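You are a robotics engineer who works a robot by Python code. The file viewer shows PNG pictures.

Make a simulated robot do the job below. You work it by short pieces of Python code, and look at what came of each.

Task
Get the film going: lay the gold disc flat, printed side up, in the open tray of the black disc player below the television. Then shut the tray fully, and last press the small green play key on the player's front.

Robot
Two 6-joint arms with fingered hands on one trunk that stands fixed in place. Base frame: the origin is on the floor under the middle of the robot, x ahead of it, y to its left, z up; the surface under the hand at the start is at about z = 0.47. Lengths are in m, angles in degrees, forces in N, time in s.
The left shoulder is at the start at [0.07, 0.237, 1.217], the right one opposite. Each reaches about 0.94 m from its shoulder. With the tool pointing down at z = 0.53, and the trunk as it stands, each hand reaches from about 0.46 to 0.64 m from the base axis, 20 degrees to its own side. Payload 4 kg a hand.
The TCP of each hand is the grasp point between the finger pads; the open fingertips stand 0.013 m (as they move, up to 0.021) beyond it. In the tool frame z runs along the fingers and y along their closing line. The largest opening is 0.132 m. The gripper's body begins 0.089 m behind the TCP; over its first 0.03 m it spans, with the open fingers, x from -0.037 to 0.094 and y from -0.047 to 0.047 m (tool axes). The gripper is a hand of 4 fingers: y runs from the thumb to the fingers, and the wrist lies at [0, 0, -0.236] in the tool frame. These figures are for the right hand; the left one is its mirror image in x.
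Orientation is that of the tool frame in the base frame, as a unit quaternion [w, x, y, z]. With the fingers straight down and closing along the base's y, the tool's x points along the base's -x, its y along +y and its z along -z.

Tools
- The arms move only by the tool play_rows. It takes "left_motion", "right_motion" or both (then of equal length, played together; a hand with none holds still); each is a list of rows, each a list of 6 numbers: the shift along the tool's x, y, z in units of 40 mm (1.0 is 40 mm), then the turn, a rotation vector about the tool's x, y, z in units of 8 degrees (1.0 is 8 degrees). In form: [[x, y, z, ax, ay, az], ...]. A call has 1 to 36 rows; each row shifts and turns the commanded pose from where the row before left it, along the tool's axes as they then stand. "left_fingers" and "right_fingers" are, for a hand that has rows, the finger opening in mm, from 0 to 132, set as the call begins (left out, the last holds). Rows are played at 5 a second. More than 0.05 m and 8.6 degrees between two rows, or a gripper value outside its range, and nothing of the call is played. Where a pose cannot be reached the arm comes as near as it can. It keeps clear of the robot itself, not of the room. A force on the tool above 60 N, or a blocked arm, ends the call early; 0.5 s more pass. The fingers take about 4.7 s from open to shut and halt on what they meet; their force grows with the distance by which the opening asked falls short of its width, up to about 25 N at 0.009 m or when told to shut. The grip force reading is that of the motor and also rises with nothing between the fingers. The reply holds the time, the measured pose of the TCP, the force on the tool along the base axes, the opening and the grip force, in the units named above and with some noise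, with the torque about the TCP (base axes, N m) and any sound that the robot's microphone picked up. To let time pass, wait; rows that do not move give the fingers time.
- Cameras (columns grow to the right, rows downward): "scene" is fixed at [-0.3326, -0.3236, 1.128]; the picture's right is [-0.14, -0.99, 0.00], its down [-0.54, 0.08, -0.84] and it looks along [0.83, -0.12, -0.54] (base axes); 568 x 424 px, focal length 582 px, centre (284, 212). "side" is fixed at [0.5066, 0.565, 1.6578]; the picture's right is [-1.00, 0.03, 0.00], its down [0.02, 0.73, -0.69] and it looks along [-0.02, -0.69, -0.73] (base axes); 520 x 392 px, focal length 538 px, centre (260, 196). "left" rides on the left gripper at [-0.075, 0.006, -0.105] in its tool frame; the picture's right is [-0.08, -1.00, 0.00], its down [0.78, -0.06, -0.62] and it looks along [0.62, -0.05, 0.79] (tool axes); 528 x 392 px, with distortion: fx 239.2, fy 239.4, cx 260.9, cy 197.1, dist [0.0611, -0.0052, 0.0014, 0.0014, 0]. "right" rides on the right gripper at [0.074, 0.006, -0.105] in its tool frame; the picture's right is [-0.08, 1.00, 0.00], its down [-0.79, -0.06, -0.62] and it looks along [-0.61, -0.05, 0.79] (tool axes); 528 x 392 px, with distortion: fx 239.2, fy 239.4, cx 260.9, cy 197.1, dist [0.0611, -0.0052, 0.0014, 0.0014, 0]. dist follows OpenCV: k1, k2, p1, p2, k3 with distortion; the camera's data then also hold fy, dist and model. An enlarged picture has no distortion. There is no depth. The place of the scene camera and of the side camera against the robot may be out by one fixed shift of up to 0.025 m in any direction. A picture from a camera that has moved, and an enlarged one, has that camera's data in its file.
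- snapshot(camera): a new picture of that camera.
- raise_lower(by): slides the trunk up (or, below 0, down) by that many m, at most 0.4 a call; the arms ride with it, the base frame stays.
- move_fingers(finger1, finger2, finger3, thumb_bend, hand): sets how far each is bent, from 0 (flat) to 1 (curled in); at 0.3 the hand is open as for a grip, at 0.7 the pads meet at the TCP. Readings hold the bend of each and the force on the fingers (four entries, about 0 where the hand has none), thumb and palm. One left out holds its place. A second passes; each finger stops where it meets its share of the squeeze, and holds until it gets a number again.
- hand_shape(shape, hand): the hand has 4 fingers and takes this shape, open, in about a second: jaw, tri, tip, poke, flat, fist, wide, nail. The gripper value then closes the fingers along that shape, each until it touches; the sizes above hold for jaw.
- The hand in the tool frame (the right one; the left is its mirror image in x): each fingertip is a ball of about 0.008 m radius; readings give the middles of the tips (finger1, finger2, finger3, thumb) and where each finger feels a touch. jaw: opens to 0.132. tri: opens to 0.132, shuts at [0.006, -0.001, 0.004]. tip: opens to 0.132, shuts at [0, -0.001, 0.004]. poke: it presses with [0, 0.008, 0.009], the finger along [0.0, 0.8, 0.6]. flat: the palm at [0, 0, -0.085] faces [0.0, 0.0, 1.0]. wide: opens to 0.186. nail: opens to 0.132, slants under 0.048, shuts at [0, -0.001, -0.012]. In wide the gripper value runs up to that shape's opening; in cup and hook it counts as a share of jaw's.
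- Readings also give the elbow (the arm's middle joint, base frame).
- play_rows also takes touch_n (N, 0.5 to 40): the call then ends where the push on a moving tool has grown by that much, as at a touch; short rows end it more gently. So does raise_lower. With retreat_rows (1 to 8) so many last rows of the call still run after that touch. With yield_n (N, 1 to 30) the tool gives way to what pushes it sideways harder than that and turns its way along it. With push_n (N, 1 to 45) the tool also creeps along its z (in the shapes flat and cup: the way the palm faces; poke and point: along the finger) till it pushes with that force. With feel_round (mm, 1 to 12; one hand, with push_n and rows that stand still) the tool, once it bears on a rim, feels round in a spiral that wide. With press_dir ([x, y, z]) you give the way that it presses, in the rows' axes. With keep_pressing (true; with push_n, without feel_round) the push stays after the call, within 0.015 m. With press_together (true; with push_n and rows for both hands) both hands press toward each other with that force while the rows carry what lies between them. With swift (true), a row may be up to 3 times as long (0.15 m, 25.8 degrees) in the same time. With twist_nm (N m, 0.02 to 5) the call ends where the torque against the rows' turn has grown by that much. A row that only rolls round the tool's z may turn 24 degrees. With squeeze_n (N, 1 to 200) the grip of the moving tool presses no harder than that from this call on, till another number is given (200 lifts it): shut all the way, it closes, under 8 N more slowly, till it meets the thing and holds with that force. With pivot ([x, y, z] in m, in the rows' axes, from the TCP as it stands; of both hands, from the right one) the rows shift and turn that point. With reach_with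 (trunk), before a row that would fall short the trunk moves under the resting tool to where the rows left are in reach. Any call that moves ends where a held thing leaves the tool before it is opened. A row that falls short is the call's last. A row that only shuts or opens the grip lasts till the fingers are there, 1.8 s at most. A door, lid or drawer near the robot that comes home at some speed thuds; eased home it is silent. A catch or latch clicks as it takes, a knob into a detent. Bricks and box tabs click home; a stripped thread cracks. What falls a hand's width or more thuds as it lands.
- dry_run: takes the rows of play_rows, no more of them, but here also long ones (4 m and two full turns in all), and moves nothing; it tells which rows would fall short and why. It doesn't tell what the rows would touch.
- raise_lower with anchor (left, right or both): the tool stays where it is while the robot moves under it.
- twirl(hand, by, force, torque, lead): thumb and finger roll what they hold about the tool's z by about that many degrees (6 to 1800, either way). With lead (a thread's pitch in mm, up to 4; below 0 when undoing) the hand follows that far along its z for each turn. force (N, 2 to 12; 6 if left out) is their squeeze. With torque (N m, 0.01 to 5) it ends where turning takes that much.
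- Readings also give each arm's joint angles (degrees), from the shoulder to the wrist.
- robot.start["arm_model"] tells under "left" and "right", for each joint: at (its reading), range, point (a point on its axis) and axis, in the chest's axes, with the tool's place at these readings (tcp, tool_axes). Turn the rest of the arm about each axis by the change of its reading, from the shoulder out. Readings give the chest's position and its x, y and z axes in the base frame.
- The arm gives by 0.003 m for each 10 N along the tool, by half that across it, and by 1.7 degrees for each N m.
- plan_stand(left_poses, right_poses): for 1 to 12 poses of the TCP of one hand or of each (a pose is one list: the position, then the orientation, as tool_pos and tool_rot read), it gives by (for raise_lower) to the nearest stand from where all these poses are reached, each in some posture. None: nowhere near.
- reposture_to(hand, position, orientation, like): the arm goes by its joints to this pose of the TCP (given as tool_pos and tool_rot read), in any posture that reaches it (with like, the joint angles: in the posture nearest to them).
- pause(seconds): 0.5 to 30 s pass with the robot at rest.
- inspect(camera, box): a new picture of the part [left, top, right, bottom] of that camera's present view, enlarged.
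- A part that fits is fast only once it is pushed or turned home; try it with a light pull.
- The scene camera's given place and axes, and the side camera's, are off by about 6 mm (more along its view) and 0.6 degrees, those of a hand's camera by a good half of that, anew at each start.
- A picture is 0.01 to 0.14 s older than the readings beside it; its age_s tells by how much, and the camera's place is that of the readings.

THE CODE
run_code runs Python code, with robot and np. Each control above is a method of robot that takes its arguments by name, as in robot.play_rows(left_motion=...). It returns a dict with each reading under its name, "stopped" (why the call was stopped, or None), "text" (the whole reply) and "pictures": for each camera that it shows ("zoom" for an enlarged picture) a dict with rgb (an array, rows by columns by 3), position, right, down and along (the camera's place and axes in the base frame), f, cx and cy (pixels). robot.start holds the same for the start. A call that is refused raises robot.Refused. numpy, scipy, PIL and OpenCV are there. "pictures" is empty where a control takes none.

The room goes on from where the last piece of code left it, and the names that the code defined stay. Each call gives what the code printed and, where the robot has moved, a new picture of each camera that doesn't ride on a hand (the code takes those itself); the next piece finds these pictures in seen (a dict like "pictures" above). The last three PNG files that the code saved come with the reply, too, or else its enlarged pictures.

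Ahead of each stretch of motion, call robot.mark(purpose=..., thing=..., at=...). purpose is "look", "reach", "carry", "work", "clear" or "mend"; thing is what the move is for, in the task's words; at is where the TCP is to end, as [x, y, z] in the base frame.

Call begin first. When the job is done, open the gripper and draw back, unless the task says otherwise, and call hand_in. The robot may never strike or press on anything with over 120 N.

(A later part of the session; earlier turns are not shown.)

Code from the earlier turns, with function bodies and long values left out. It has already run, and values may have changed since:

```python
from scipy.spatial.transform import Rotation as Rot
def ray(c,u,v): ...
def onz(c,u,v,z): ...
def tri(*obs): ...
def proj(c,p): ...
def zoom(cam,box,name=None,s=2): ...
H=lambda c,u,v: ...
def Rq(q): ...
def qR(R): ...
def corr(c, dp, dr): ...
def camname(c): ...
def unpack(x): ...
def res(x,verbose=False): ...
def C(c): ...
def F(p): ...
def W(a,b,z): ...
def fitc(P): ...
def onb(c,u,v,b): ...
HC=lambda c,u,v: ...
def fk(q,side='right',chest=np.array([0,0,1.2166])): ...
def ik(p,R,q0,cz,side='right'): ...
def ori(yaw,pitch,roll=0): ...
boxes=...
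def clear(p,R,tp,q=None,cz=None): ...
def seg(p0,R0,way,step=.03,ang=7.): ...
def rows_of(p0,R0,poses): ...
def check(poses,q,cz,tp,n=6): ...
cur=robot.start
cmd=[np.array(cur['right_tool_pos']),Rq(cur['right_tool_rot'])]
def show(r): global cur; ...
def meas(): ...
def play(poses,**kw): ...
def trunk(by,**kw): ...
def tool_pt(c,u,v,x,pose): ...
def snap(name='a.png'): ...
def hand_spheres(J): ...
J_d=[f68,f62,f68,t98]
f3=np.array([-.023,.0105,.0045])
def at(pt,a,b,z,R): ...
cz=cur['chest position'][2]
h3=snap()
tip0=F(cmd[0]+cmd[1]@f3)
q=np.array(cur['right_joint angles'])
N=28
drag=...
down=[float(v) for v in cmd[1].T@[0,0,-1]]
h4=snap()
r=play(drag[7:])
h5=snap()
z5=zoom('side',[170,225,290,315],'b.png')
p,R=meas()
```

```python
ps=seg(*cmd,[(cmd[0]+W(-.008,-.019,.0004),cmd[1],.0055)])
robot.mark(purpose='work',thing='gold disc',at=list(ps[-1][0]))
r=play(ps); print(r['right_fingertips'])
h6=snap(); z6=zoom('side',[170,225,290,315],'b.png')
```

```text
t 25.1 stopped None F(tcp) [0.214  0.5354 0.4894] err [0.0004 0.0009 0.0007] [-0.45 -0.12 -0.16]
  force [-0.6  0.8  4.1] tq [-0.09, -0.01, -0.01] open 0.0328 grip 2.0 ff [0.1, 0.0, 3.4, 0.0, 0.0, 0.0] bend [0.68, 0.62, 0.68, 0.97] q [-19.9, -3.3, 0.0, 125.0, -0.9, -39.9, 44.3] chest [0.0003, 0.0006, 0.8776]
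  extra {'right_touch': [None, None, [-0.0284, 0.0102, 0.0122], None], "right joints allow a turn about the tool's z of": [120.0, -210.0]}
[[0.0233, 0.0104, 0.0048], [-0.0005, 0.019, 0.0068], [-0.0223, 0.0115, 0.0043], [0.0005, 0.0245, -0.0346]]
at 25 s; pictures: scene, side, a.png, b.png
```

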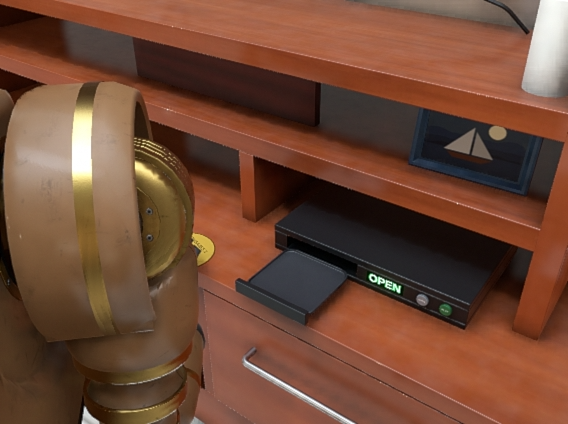

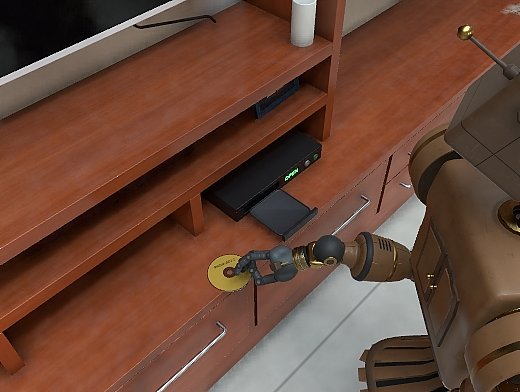

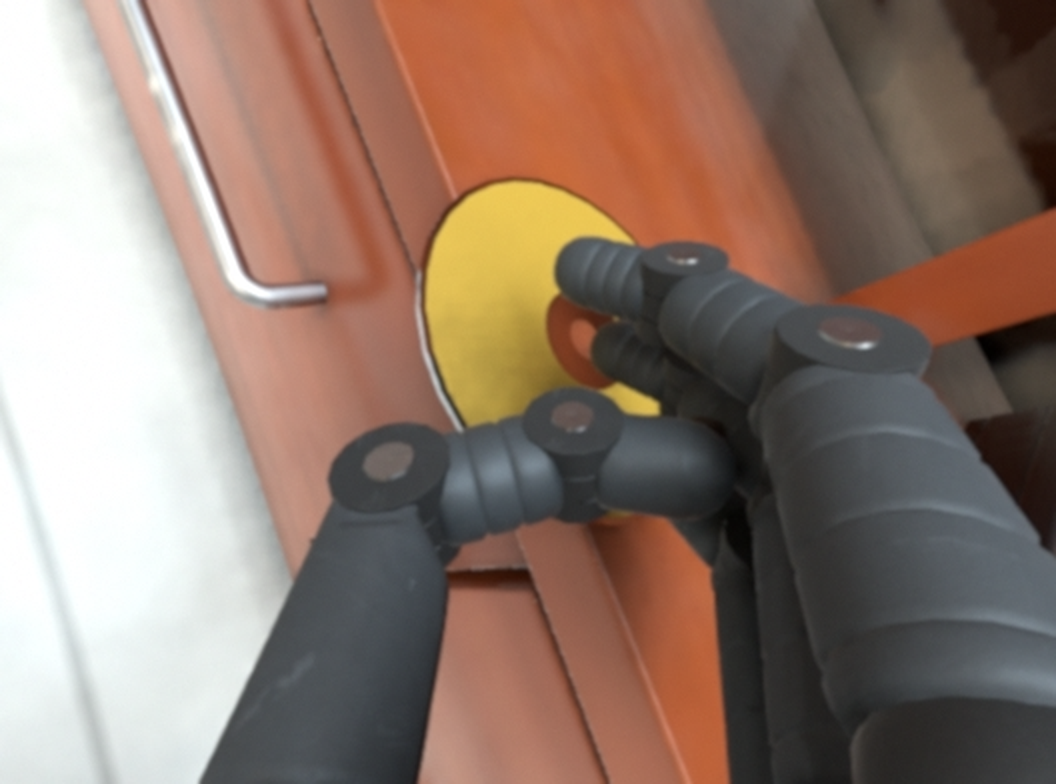

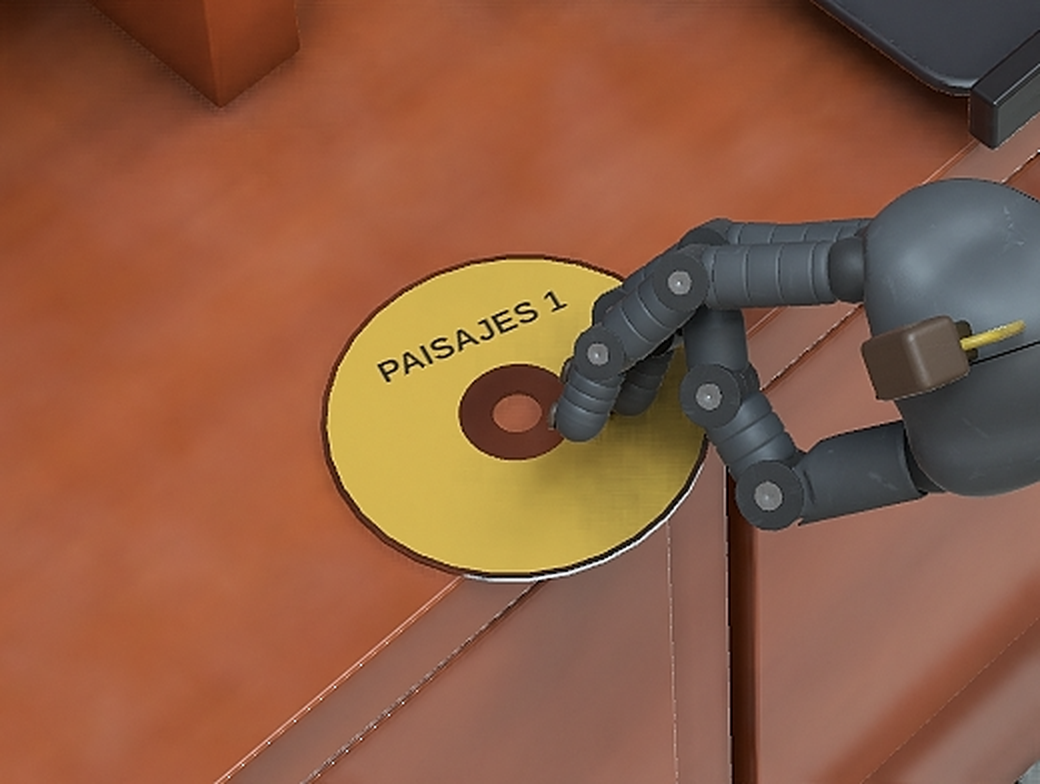

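```python
print('hole side',F(onz(*HC(z6,517,411),.472)),'hand',F(onz(*HC(h6,587,340),.472)))
disc=np.array([.2232,.5735,.471])
def Jjaw(o):
    xs=[2,25,60,132]
    I=lambda v:float(np.interp(o,xs,v))
    f=((I([.009,.020,.038,.074]),.005),(I([.024,.034,.048,.068]),I([-.010,-.009,-.013,-.020])),(I([.04,.048,.054,.057]),I([-.040,-.040,-.043,-.05])))
    t=((I([-.011,-.0224,-.04,-.076]),.004),(I([-.025,-.034,-.048,-.070]),I([-.012,-.013,-.015,-.018])),(I([-.049,-.0535,-.058,-.057]),I([-.040,-.041,-.044,-.048])))
    return [f,f,f,t]
def dclear(poses,J):
    w=(9,'')
    for i,(p,R) in enumerate(poses):
        for n,c,r_ in hand_spheres(J):
            c=F(p+R@c)-disc; d=np.hypot(max(0,np.hypot(*c[:2])-.06),max(0,abs(c[2])-.001))-r_
            w=min(w,(round(float(d),4),n,i))
    return w
th=np.array([0,0,.004])
Rp=ori(28,0,0); pin=at(th,.2035,.530,.471,Rp); prep=(pin[0]-Rp[:,2]*.030,Rp)
q=np.array(cur['right_joint angles']); cz=cur['chest position'][2]; ch=np.array([0,0,cz])
w1=(cmd[0]+W(-.004,-.006,.022),cmd[1])
q1,_=ik(*w1,q,cz)
w2=(W(.178,.497,.497),ori(43,8,20)); q2,_=ik(*w2,q1,cz); print(q2)
q3,e=ik(*prep,[-30,-5,0,112,60,15,-60],cz); print(q3,e)
qm=(q2+q3)/2; qm[4]=15; qm[5]=0; qm[6]=(q2[4]+q2[6]+q3[4]+q3[6])/2-15
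def jseg(qa,qb,n): return [fk(qa+(qb-qa)*t,'right',ch)[:2] for t in np.linspace(0,1,n+1)[1:]]
def orth(R): return Rot.from_matrix(R).as_matrix()
ps=seg(*cmd,[w1+(.012,),w2+(.012,)],ang=6)+[(p,orth(R)) for p,R in jseg(q2,qm,4)+jseg(qm,q3,5)]
check(ps,q,cz,Jjaw(34)); print(dclear(ps[1:],Jjaw(34)),dclear(ps[1:8],J_d),dclear(ps[1:],Jjaw(2)))
for p,R in ps: print(F(p),F(R[:,2]))
print(robot.dry_run(right_motion=rows_of(*cmd,ps))['text'])
```

```text
hole side [0.224  0.5749 0.472 ] hand [0.2242 0.5735 0.472 ]
[-32.9191  -5.5218   0.     122.9743   2.485   -8.0065  12.8085]
[-29.1249 -17.8762   0.     109.0988  30.5174  15.4766 -45.3073] 5.1977877037828966e-11
n 17 ikerr 0.0 q [-29. -18.   0. 109.  31.  15. -45.] min [-33. -18.   0. 109.  -2. -44. -45.] max [-20.  -3.   0. 129.  31.  15.  44.]
    [('f3tip-ledge', 18.6), ('thtip-ledge', 22.4), ('f3d-ledge', 25.7), ('thd-ledge', 31.6), ('f3dip-ledge', 31.9), ('f2tip-ledge', 33.8)]
(0.0074, 'thtip', 2) (0.019, 'f3tip', 3) (0.0089, 'f3tip', 10)
[0.2115 0.5315 0.4997] [ 0.6409  0.6409 -0.4226]
[0.2095 0.5285 0.5107] [ 0.6409  0.6409 -0.4226]
[0.2043 0.5232 0.5084] [ 0.6435  0.6652 -0.3788]
[0.199  0.518  0.5061] [ 0.6474  0.6855 -0.3331]
[0.1938 0.5127 0.5039] [ 0.6526  0.7017 -0.2859]
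[0.1885 0.5075 0.5016] [ 0.6591  0.7136 -0.2375]
[0.1833 0.5022 0.4993] [ 0.6667  0.7211 -0.1885]
[0.178 0.497 0.497] [ 0.6754  0.7242 -0.1392]
[0.1831 0.4955 0.4917] [ 0.6709  0.7307 -0.1265]
[0.1877 0.4943 0.4864] [ 0.6632  0.7396 -0.1144]
[0.1919 0.4932 0.4811] [ 0.6523  0.7508 -0.1036]
[0.1957 0.4921 0.4757] [ 0.6382  0.764  -0.0945]
[0.1963 0.4936 0.4765] [ 0.6156  0.7852 -0.0664]
[0.1957 0.4952 0.4766] [ 0.5871  0.8084 -0.0422]
[0.194  0.4969 0.4758] [ 0.553   0.8329 -0.0227]
[0.1912 0.4986 0.4739] [ 0.5136  0.858  -0.0085]
[0.1875 0.5    0.471 ] [0.4695 0.8829 0.    ]
right hand would fall short: row 11, 12, 13, 14, 15, 16, 17 (row 11: the arm would meet the robot's body; short by 0.007 m and 3.0 degrees; the last pose is in reach with the trunk moved by 0.2 m; with reach_with the robot looks for a place from which the rows are in reach)
right fingertips at the last pose, as now bent (base frame): [[0.499, -0.2, 0.481], [0.494, -0.223, 0.49], [0.486, -0.244, 0.48], [0.454, -0.21, 0.495]]
at 25 s; pictures: scene, side
```

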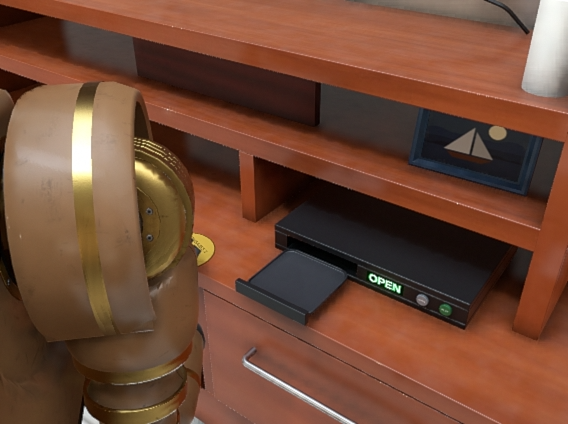

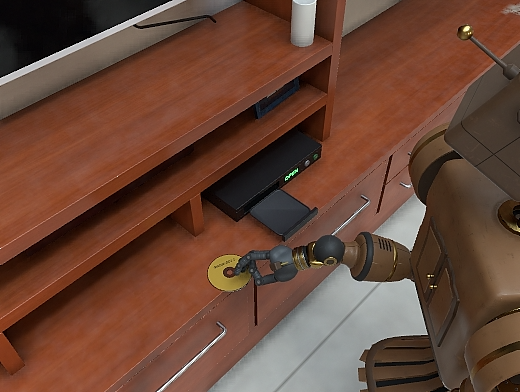

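```python
def PL(ps): return [[float(v) for v in list(p)+qR(R)] for p,R in ps]
keyposes=[prep,pin,(W(-.085,.60,.528),ori(75,21,0)),(W(-.03,.60,.525),ori(55,45,0)),(W(-.015,.52,.50),ori(30,50,0)),(W(-.015,.67,.50),ori(20,40,0)),(W(-.255,.66,.50),ori(0,35,0))]
print(robot.plan_stand(right_poses=PL(keyposes))['text'])
print(robot.plan_stand(right_poses=PL(keyposes[:2]))['text'])
for yaw in (30,33,36):
    R_=ori(yaw,0,0); pi=at(th,.203,.530,.471,R_); print(yaw,robot.plan_stand(right_poses=PL([pi,(pi[0]-R_[:,2]*.03,R_)]))['text'])
for cz2 in (1.06,1.08,1.10):
    qq=q2
    for p,R in [w2]+keyposes:
        qq,e=ik(p,R,qq,cz2); print(cz2,qq.round(0),round(e,1))
```

```text
by: 0.2
by: 0.2
30 by: 0.2
33 by: 0.1
36 by: 0.1
1.06 [-23.  -3.   0.  85.   4.  20.  14.] 0.0
1.06 [-14.  -9.   0.  65.  21.  44. -25.] 0.0
1.06 [-10.  -8.   0.  62.  23.  43. -25.] 0.0
1.06 [-39.  51.   0.  78. -10.  43.  45.] 0.0
1.06 [-41.  55.   0. 106.  31. -16.  18.] 0.0
1.06 [-39.  27.   0. 117.  -5. -42.  41.] 0.0
1.06 [-24.  31.   0. 100. -11. -36.  55.] 0.0
1.06 [-49.  52.   0.  97. -39. -41. 120.] 0.0
1.08 [-21.  -2.   0.  80.   4.  24.  15.] 0.0
1.08 [-11.  -9.   0.  57.  21.  48. -23.] 0.0
1.08 [ -7.  -7.   0.  54.  22.  47. -23.] 0.0
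1.08 [-35.  48.   0.  74. -16.  45.  47.] 0.0
1.08 [-38.  49.   0. 103.  40. -16.   4.] 0.0
1.08 [-38.  24.   0. 114.  -6. -40.  39.] 0.0
1.08 [-22.  29.   0.  96. -13. -33.  55.] 0.0
1.08 [-46.  47.   0.  93. -42. -37. 118.] 0.0
1.1 [-19.  -2.   0.  74.   3.  27.  15.] 0.0
1.1 [ -7.  -8.   0.  49.  20.  52. -21.] 0.0
1.1 [ -3.  -7.   0.  45.  21.  52. -21.] 0.0
1.1 [-31.  44.   0.  69. -21.  48.  48.] 0.0
1.1 [ -35.   45.    0.   99. -132.   17.  172.] 0.0
1.1 [ -39.   31.    0.   98. -132.    9.  172.] 60.8
1.1 [ -22.   32.    0.   80. -126.    3.  172.] 55.3
1.1 [-42.  43.   0.  89. -45. -34. 118.] 0.0
at 25 s; pictures: scene, side
```

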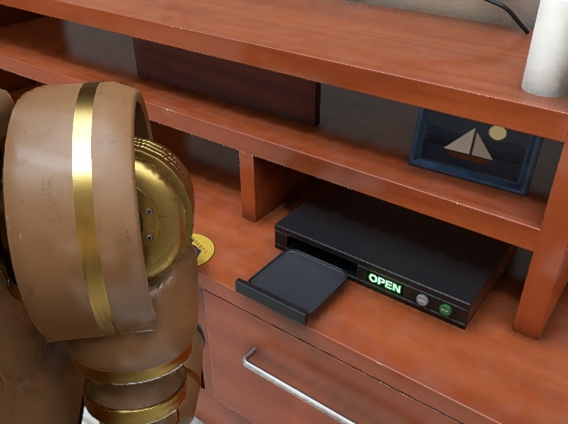

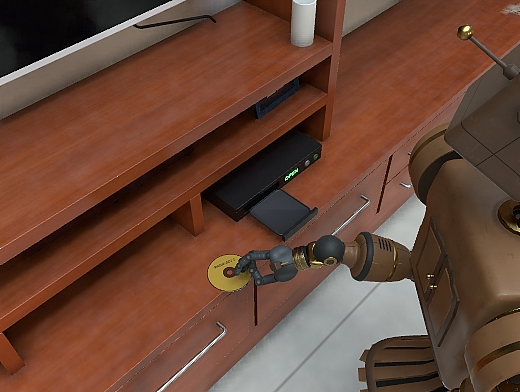

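```python
w1=(cmd[0]+W(-.001,-.001,.020),cmd[1])
w2=(W(.178,.497,.497),ori(43.5,8,20))
ps=seg(*cmd,[w1+(.0105,),w2+(.012,)],ang=6)
print(dclear(ps[1:],Jjaw(34)))
robot.mark(purpose='reach',thing='gold disc',at=list(pin[0]))
r=play(ps,right_fingers=34); print(r['right_fingertips'],r['right_shape'])
if not r['stopped']:
    r=trunk(.2,anchor='right'); print(r['right_fingertips'])
h7=snap(); z7=zoom('side',[190,225,310,315],'b.png')
```

```text
(0.0042, 'thtip', 2)
t 27.7 stopped None F(tcp) [0.1797 0.4973 0.497 ] err [0.0017 0.0003 0.    ] [-0.1   0.05 -0.3 ]
  force [ 0.6 -0.1  0.6] tq [0.0, 0.01, 0.01] open 0.0345 grip 0.1 ff [0.1, 0.1, 0.1, 0.0, 0.1, 0.1] bend [0.6, 0.6, 0.59, 0.6] q [-32.7, -5.3, 0.0, 122.9, 5.3, -8.1, 10.0] chest [0.0005, 0.0006, 0.8776]
  extra {"right joints allow a turn about the tool's z of": [160.0, -180.0]}
[[0.0224, 0.0243, 0.0048], [0.0003, 0.0253, 0.0063], [-0.0235, 0.025, 0.006], [-0.0003, -0.0261, 0.0036]] jaw
t 31.3 stopped None F(tcp) [0.1793 0.4971 0.4947] err [ 0.0013  0.0001 -0.0023] [-0.08  0.17 -0.2 ]
  force [-0.8 -0.4 -0.4] tq [-0.02, -0.04, 0.01] open 0.0345 grip 0.1 ff [0.0, 0.1, 0.1, 0.0, 0.1, 0.1] bend [0.6, 0.6, 0.59, 0.6] q [-21.4, -2.3, 0.0, 80.3, 2.4, 23.3, 15.7] chest [0.0009, -0.0003, 1.0769]
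[[0.0224, 0.0243, 0.0048], [0.0003, 0.0253, 0.0063], [-0.0235, 0.025, 0.006], [-0.0003, -0.0261, 0.0036]]
at 31 s; pictures: scene, side, a.png, b.png
```

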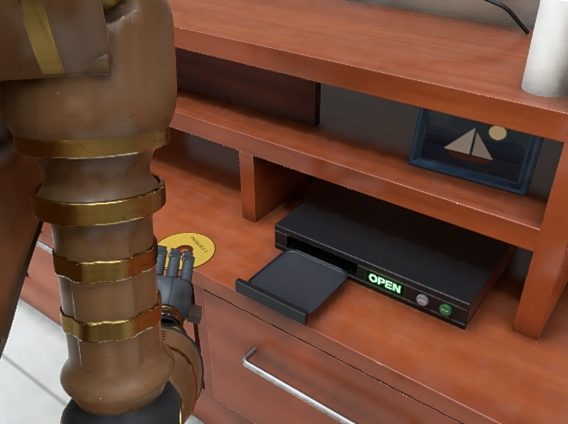

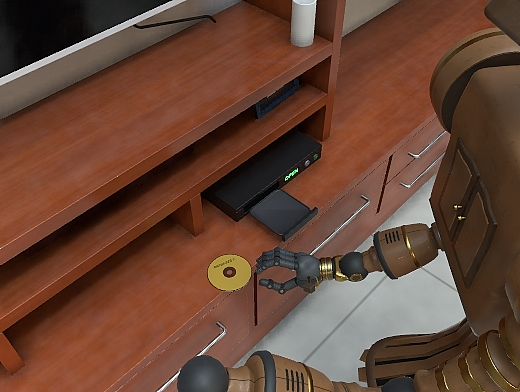

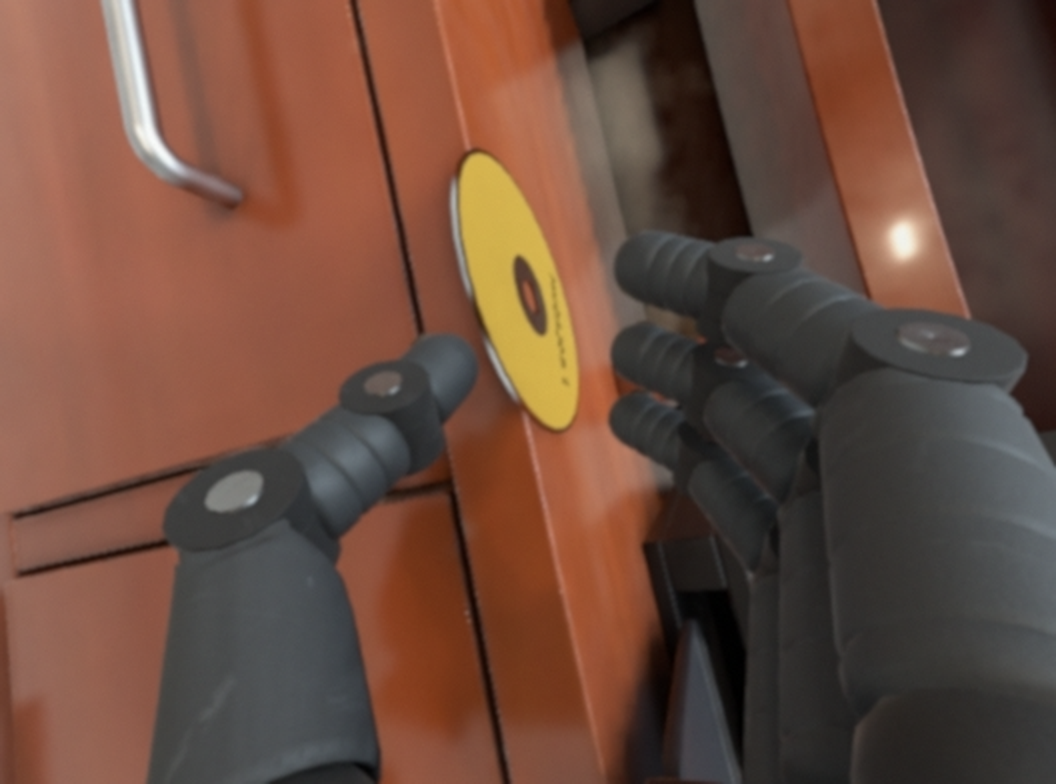

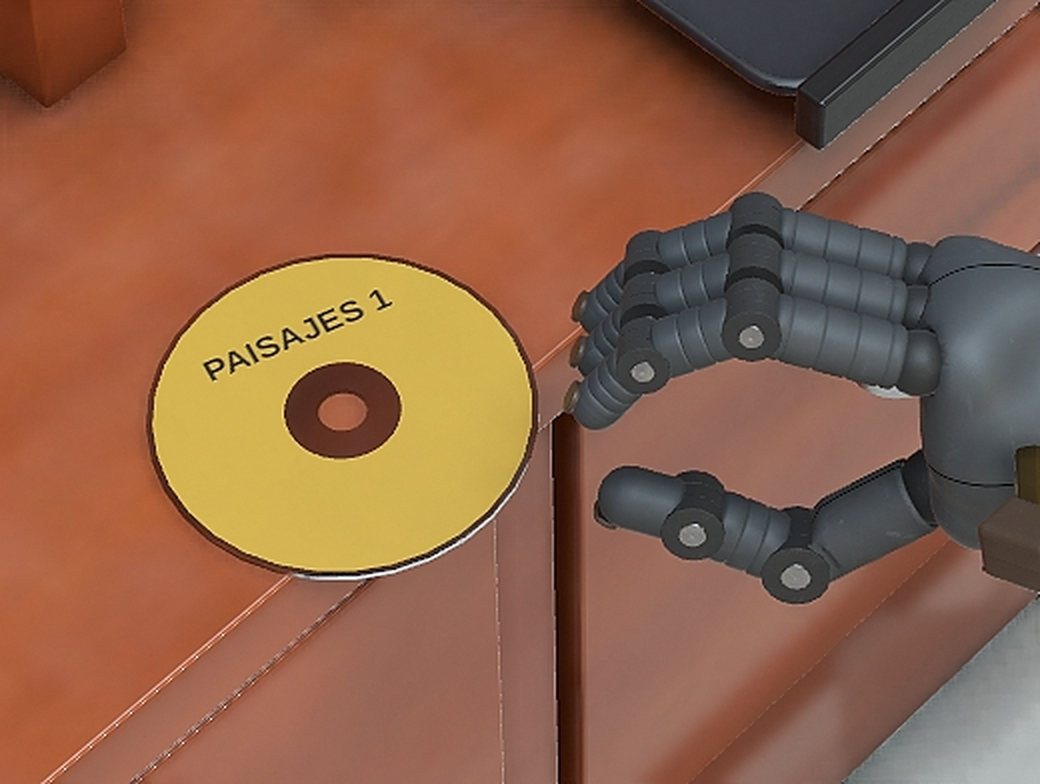

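```python
print('hole side',F(onz(*HC(z7,343,411),.472)),'tri',F(tri(HC(z7,343,411),HC(h7,530,296))[0]))
disc=np.array([.224,.574,.471])
pm,Rm=meas(); pk=fk(np.array(cur['right_joint angles']),'right',np.array(cur['chest position']))[0]; print(F(pm),F(pk))
cmd[0]=(cmd[0]+pm)/2
Rp=ori(31,0,0); pin=at(th,.2025,.5298,.471,Rp); prep=(pin[0]-Rp[:,2]*.022,Rp)
ps=seg(*cmd,[prep+(.008,),pin+(.006,)],ang=5)
q=np.array(cur['right_joint angles']); cz=cur['chest position'][2]
check(ps,q,cz,Jjaw(34)); print(dclear(ps,Jjaw(22)))
t=robot.dry_run(right_motion=rows_of(*cmd,ps))['text']; print(t)
if t.startswith('every') and dclear(ps,Jjaw(22))[0]>.004:
    r=play(ps,right_fingers=22); print(r['right_fingertips'])
    h8=snap(); z8=zoom('side',[190,225,310,315],'b.png'); z8c=zoom('scene',[140,215,240,290],'c.png')
```

```text
hole side [0.2242 0.575  0.472 ] tri [0.2243 0.5752 0.4709]
[0.1793 0.4971 0.4947] [0.1801 0.4983 0.4969]
n 9 ikerr 0.0 q [ -8.  -6.   0.  57.  19.  45. -20.] min [-20.  -7.   0.  57.   8.  27. -20.] max [-8. -4.  0. 77. 19. 45.  6.]
    [('thtip-ledge', 5.5), ('thd-ledge', 13.0), ('f3tip-ledge', 16.7), ('thdip-ledge', 19.5), ('f2tip-ledge', 20.3), ('f3d-ledge', 24.2)]
(0.0096, 'f1tip', 7)
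every row is in reach
right fingertips at the last pose, as now bent (base frame): [[0.526, -0.209, 0.497], [0.52, -0.231, 0.497], [0.515, -0.254, 0.497], [0.518, -0.231, 0.446]]
t 33.6 stopped None F(tcp) [0.201  0.5277 0.4712] err [0.0006 0.0013 0.0002] [-0.06 -0.07 -0.05]
  force [-0.6  1.1  0.1] tq [0.05, 0.0, -0.04] open 0.0227 grip 0.0 ff [0.0, 0.0, 0.1, 0.1, 0.0, 0.0] bend [0.63, 0.63, 0.63, 0.63] q [-8.3, -6.4, 0.0, 57.1, 18.8, 44.3, -20.3] chest [0.0009, -0.0003, 1.0768]
  extra {"right joints allow a turn about the tool's z of": [190.0, -150.0]}
[[0.0234, 0.0192, 0.0048], [-0.0008, 0.0191, 0.0043], [-0.0231, 0.0184, 0.0054], [0.0001, -0.0198, 0.003]]
at 34 s; pictures: scene, side, a.png, b.png, c.png
```

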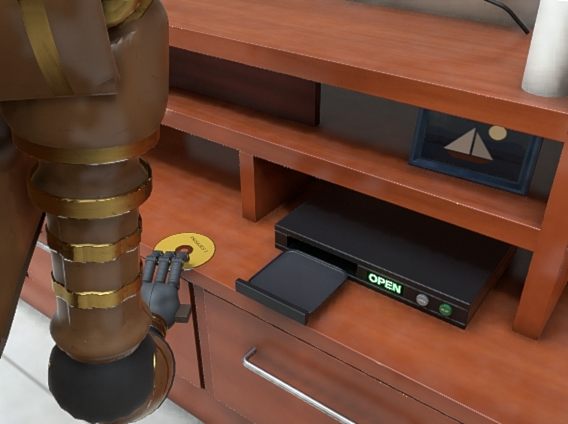

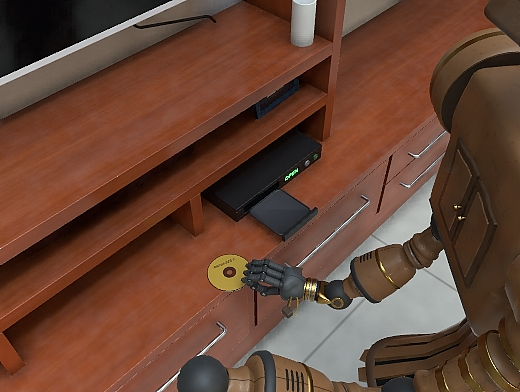

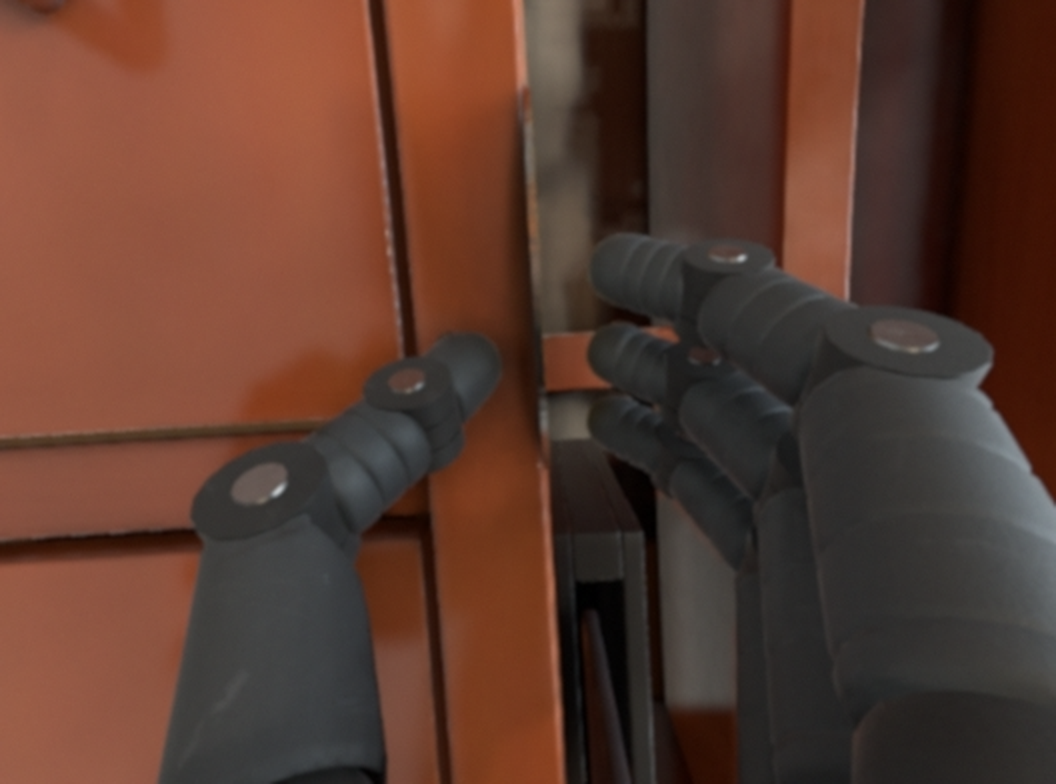

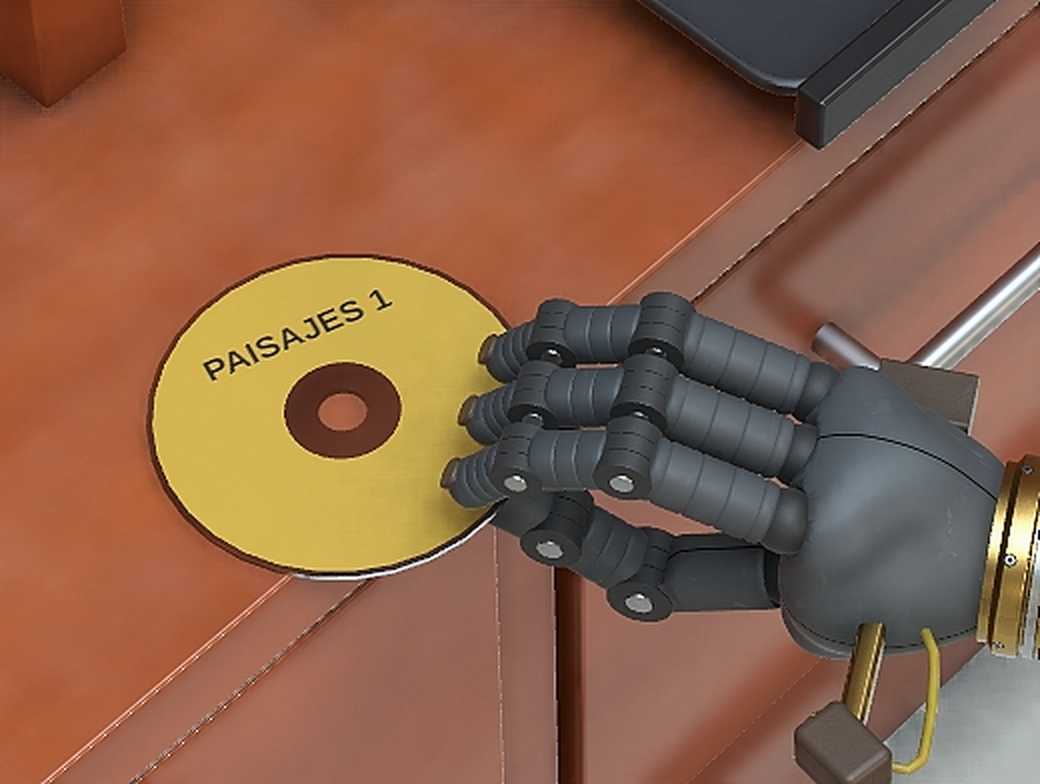

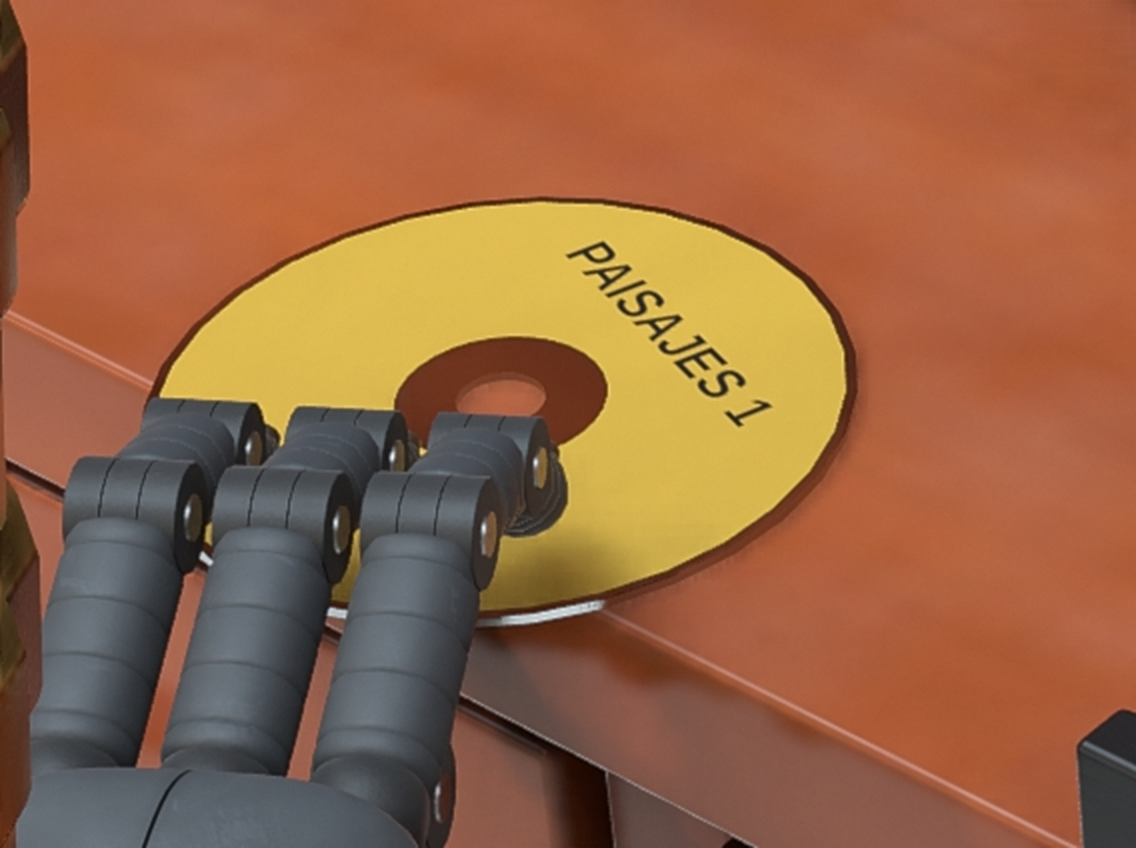

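```python
p_=(cmd[0]-[0,0,.0006],cmd[1])
r=play([p_]*5,right_fingers=0,squeeze_n=12); print(r['right_fingertips'])
h9=snap(); z9=zoom('side',[190,225,310,315],'b.png'); z9h=zoom('right',[170,90,370,240],'c.png')
```

```text
t 35.9 stopped None F(tcp) [0.2022 0.5275 0.4698] err [ 0.0018  0.0011 -0.0006] [-0.06 -0.07 -0.05]
  force [-0.8  0.4  0.5] tq [0.0, -0.02, -0.01] open 0.0 grip 12.1 ff [2.8, 5.4, 2.9, 0.1, 10.8, 0.1] bend [0.7, 0.7, 0.7, 0.7] q [-8.2, -6.4, 0.0, 56.7, 18.7, 44.6, -20.1] chest [0.0009, -0.0003, 1.0768]
  extra {'left_mean force': [0.11, -0.17, -0.36], 'right_mean force': [-0.04, -0.07, 0.6], 'right_touch': [[0.0228, 0.0006, 0.005], [0.0001, 0.0012, 0.0051], [-0.0225, 0.0012, 0.0049], [0.0004, -0.0001, 0.0038]], "right joints allow a turn about the tool's z of": [190.0, -150.0]}
[[0.0235, 0.0065, 0.0049], [-0.0004, 0.0066, 0.005], [-0.0238, 0.0074, 0.0051], [-0.0001, -0.006, 0.0037]]
at 36 s; pictures: scene, side, a.png, b.png, c.png
```

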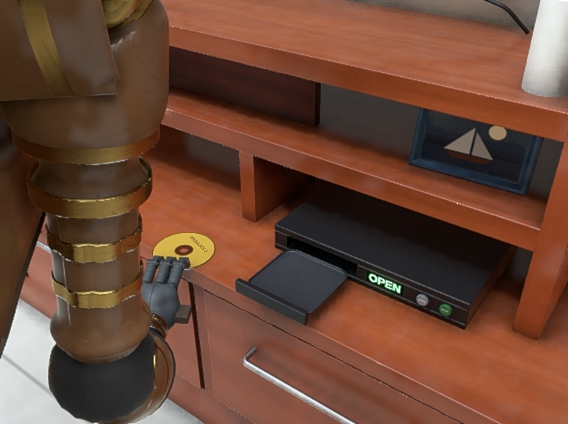

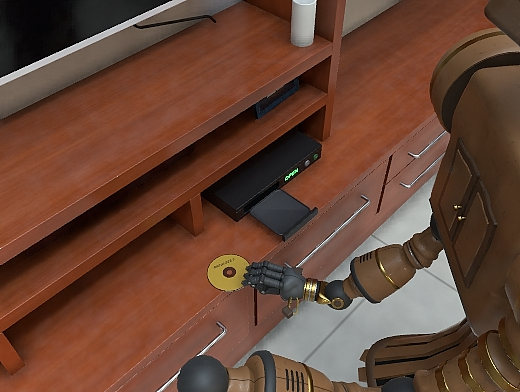

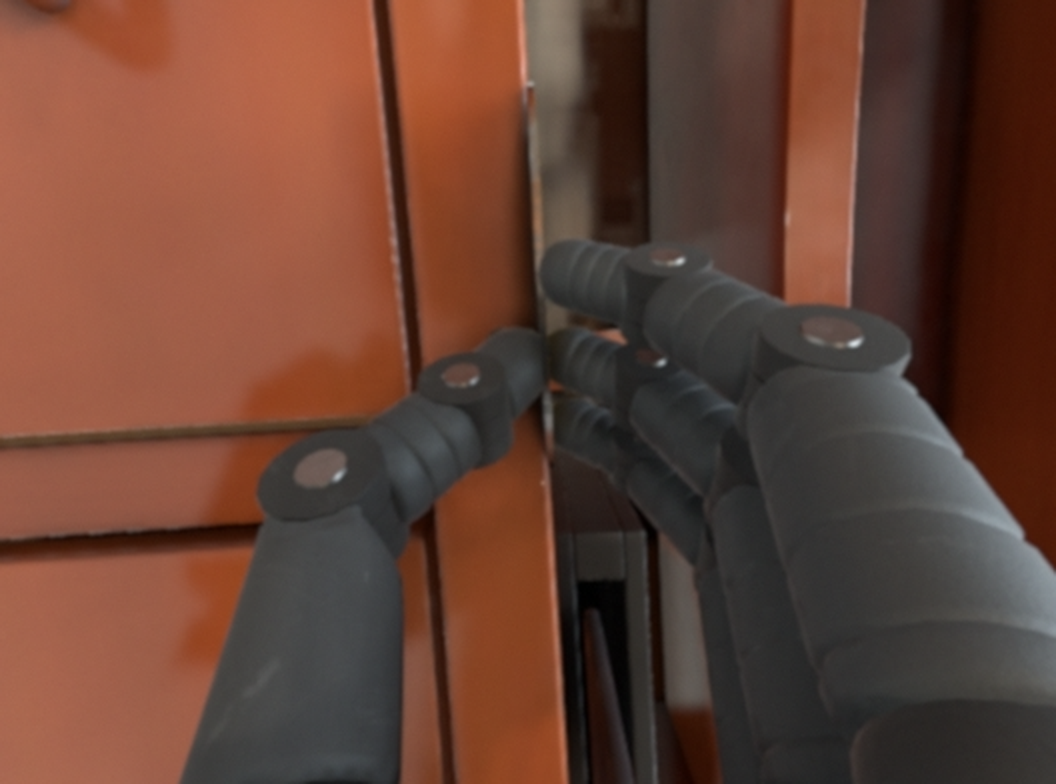

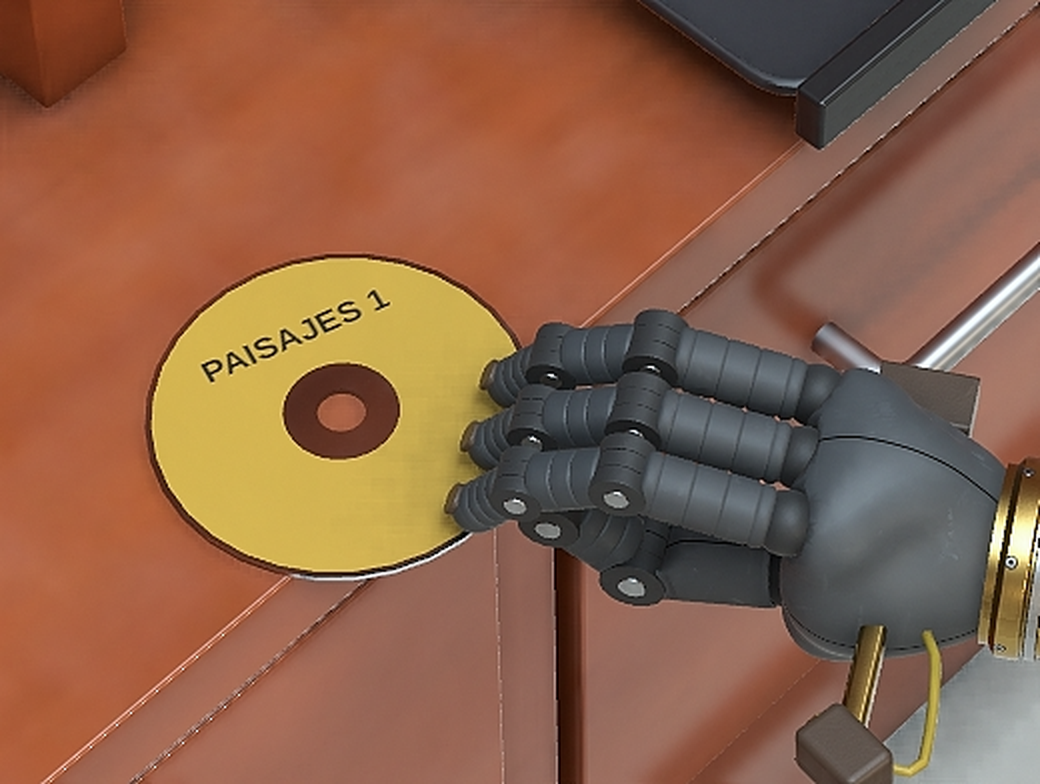

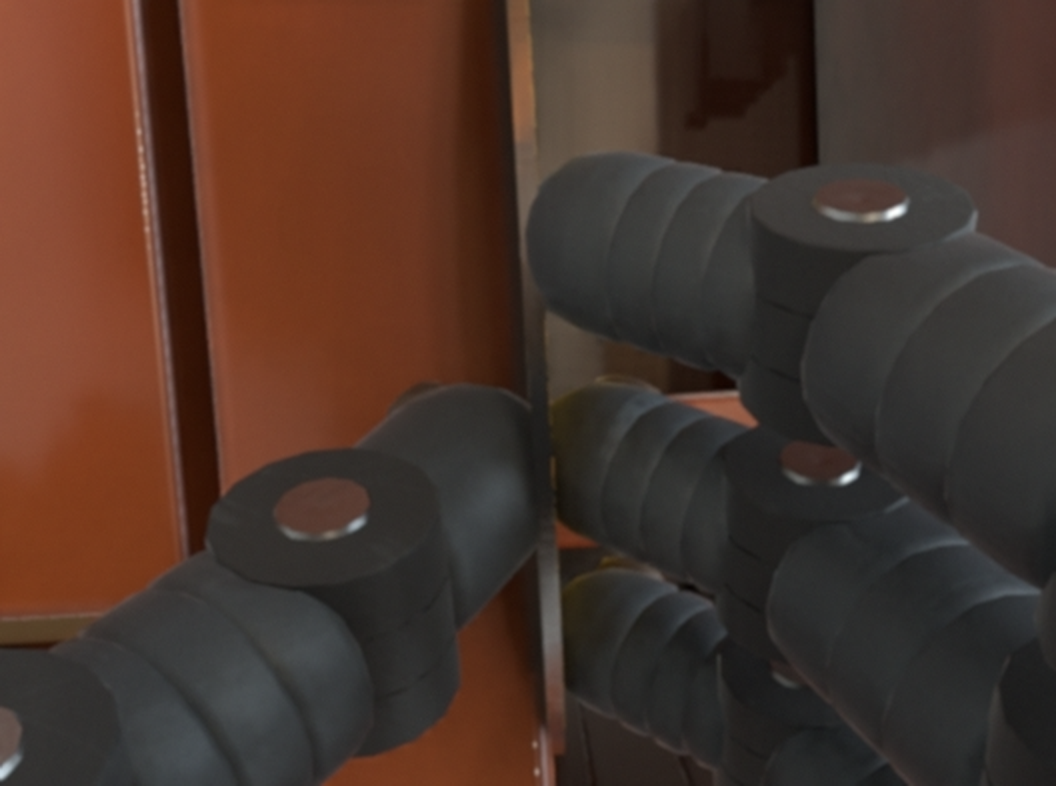

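```python
cmd[0]=cmd[0]+W(.0011,.0011,-.0002)
dc=cmd[1].T@(onz(*HC(z9,341.5,411),.472)-[0,0,.001]-cmd[0]); print('disc in tool',dc)
def disc_clear(poses):
    w={}
    for p,R in poses:
        for an in np.arange(24)*np.pi/12:
            c=F(p+R@(dc+.06*np.array([np.cos(an),0,np.sin(an)])))
            for k,(lo,hi) in boxes.items(): w[k]=min(w.get(k,9),round(float(np.linalg.norm(c-np.clip(c,lo,hi))),4))
    return sorted(w.items(),key=lambda x:x[1])[:4]
from scipy.interpolate import CubicSpline
def spline(keys,n,ease=True):
    K=np.array(keys,float); cs=CubicSpline(K[:,0],K[:,1:],bc_type='natural'); t=np.linspace(0,1,n+1)[1:]
    if ease: t=.35*t+.65*(.5-.5*np.cos(np.pi*t))
    return [(W(*v[:3]),ori(*v[3:])) for v in cs(t)]
c0=F(cmd[0])
carry=spline([[0,*c0,31,0,0],[.13,c0[0]-.008,c0[1]-.002,.515,33,1,0],[.33,.145,.538,.572,42,5,0],[.62,.035,.568,.585,60,12,0],[.85,-.055,.592,.572,74,17,0],[1,-.091,.598,.548,80,20,0]],28)
q=np.array(cur['right_joint angles']); check(carry,q,cz,Jjaw(2)); print(disc_clear(carry[3:]))
t=robot.dry_run(right_motion=rows_of(*cmd,carry))['text']; print(t)
for p,R in carry[:6]: print(F(p))
```

```text
disc in tool [-0.005   0.0008  0.0529]
n 28 ikerr 0.0 q [-36.  52.   0.  74. -15.  50.  48.] min [-41.  -6.   0.  58. -15.  13. -22.] max [ -9.  52.   0. 101.  19.  50.  48.]
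    [('thtip-ledge', 4.9), ('f3tip-ledge', 5.3), ('f2tip-ledge', 10.7), ('thd-ledge', 11.7), ('f3d-ledge', 14.1), ('thdip-ledge', 17.6)]
[('player', 0.0143), ('tray', 0.0161), ('bezel', 0.0234), ('ledge', 0.0274)]
every row is in reach
right fingertips at the last pose, as now bent (base frame): [[0.351, -0.464, 0.554], [0.364, -0.482, 0.554], [0.377, -0.501, 0.554], [0.359, -0.486, 0.541]]
[0.2011 0.527  0.4752]
[0.2005 0.5265 0.4817]
[0.1996 0.5259 0.4895]
[0.1981 0.5255 0.4986]
[0.1956 0.5253 0.509 ]
[0.1913 0.5258 0.5204]
at 36 s; pictures: scene, side
```

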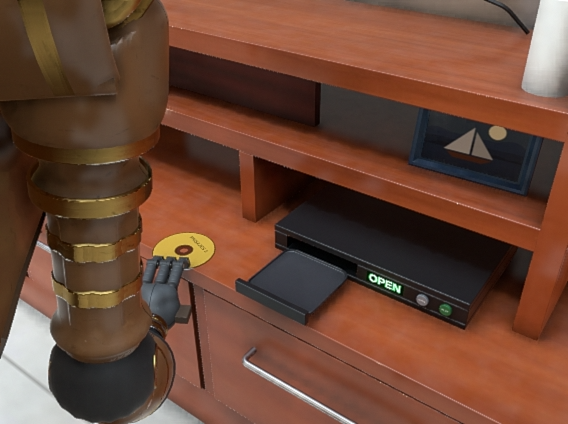

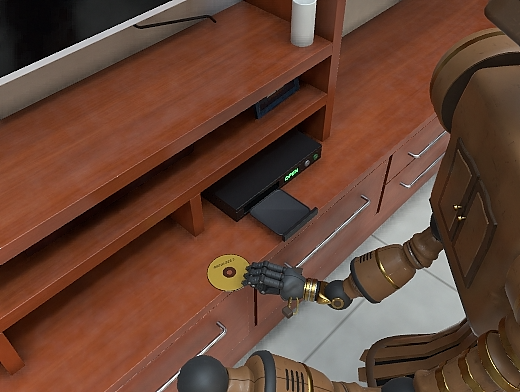

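```python
robot.mark(purpose='carry',thing='gold disc',at=list(W(-.091,.598,.528)))
r=play(carry[:3]); print(r['right_fingertips'])
h10=snap(); z10=zoom('side',[190,225,310,315],'b.png')
```

```text
t 37.0 stopped None F(tcp) [0.1991 0.5245 0.4896] err [-0.0005 -0.0014  0.0001] [-0.16 -0.22 -0.08]
  force [-0.5 -0.4 -0.5] tq [0.04, 0.01, 0.02] open 0.0 grip 11.9 ff [2.9, 5.5, 3.1, 0.1, 11.4, 0.1] bend [0.7, 0.7, 0.71, 0.7] q [-11.7, -6.6, 0.0, 64.5, 19.0, 40.1, -21.4] chest [0.001, -0.0002, 1.0768]
  extra {'right_touch': [[0.0231, 0.0014, 0.0044], [-0.0001, 0.0018, 0.0047], [-0.0242, 0.001, 0.0036], [-0.0004, 0.0002, 0.0043]], "right joints allow a turn about the tool's z of": [190.0, -150.0]}
[[0.0229, 0.0079, 0.0059], [-0.0004, 0.0066, 0.005], [-0.0238, 0.0074, 0.0051], [0.0002, -0.007, 0.0032]]
at 37 s; pictures: scene, side, a.png, b.png
```

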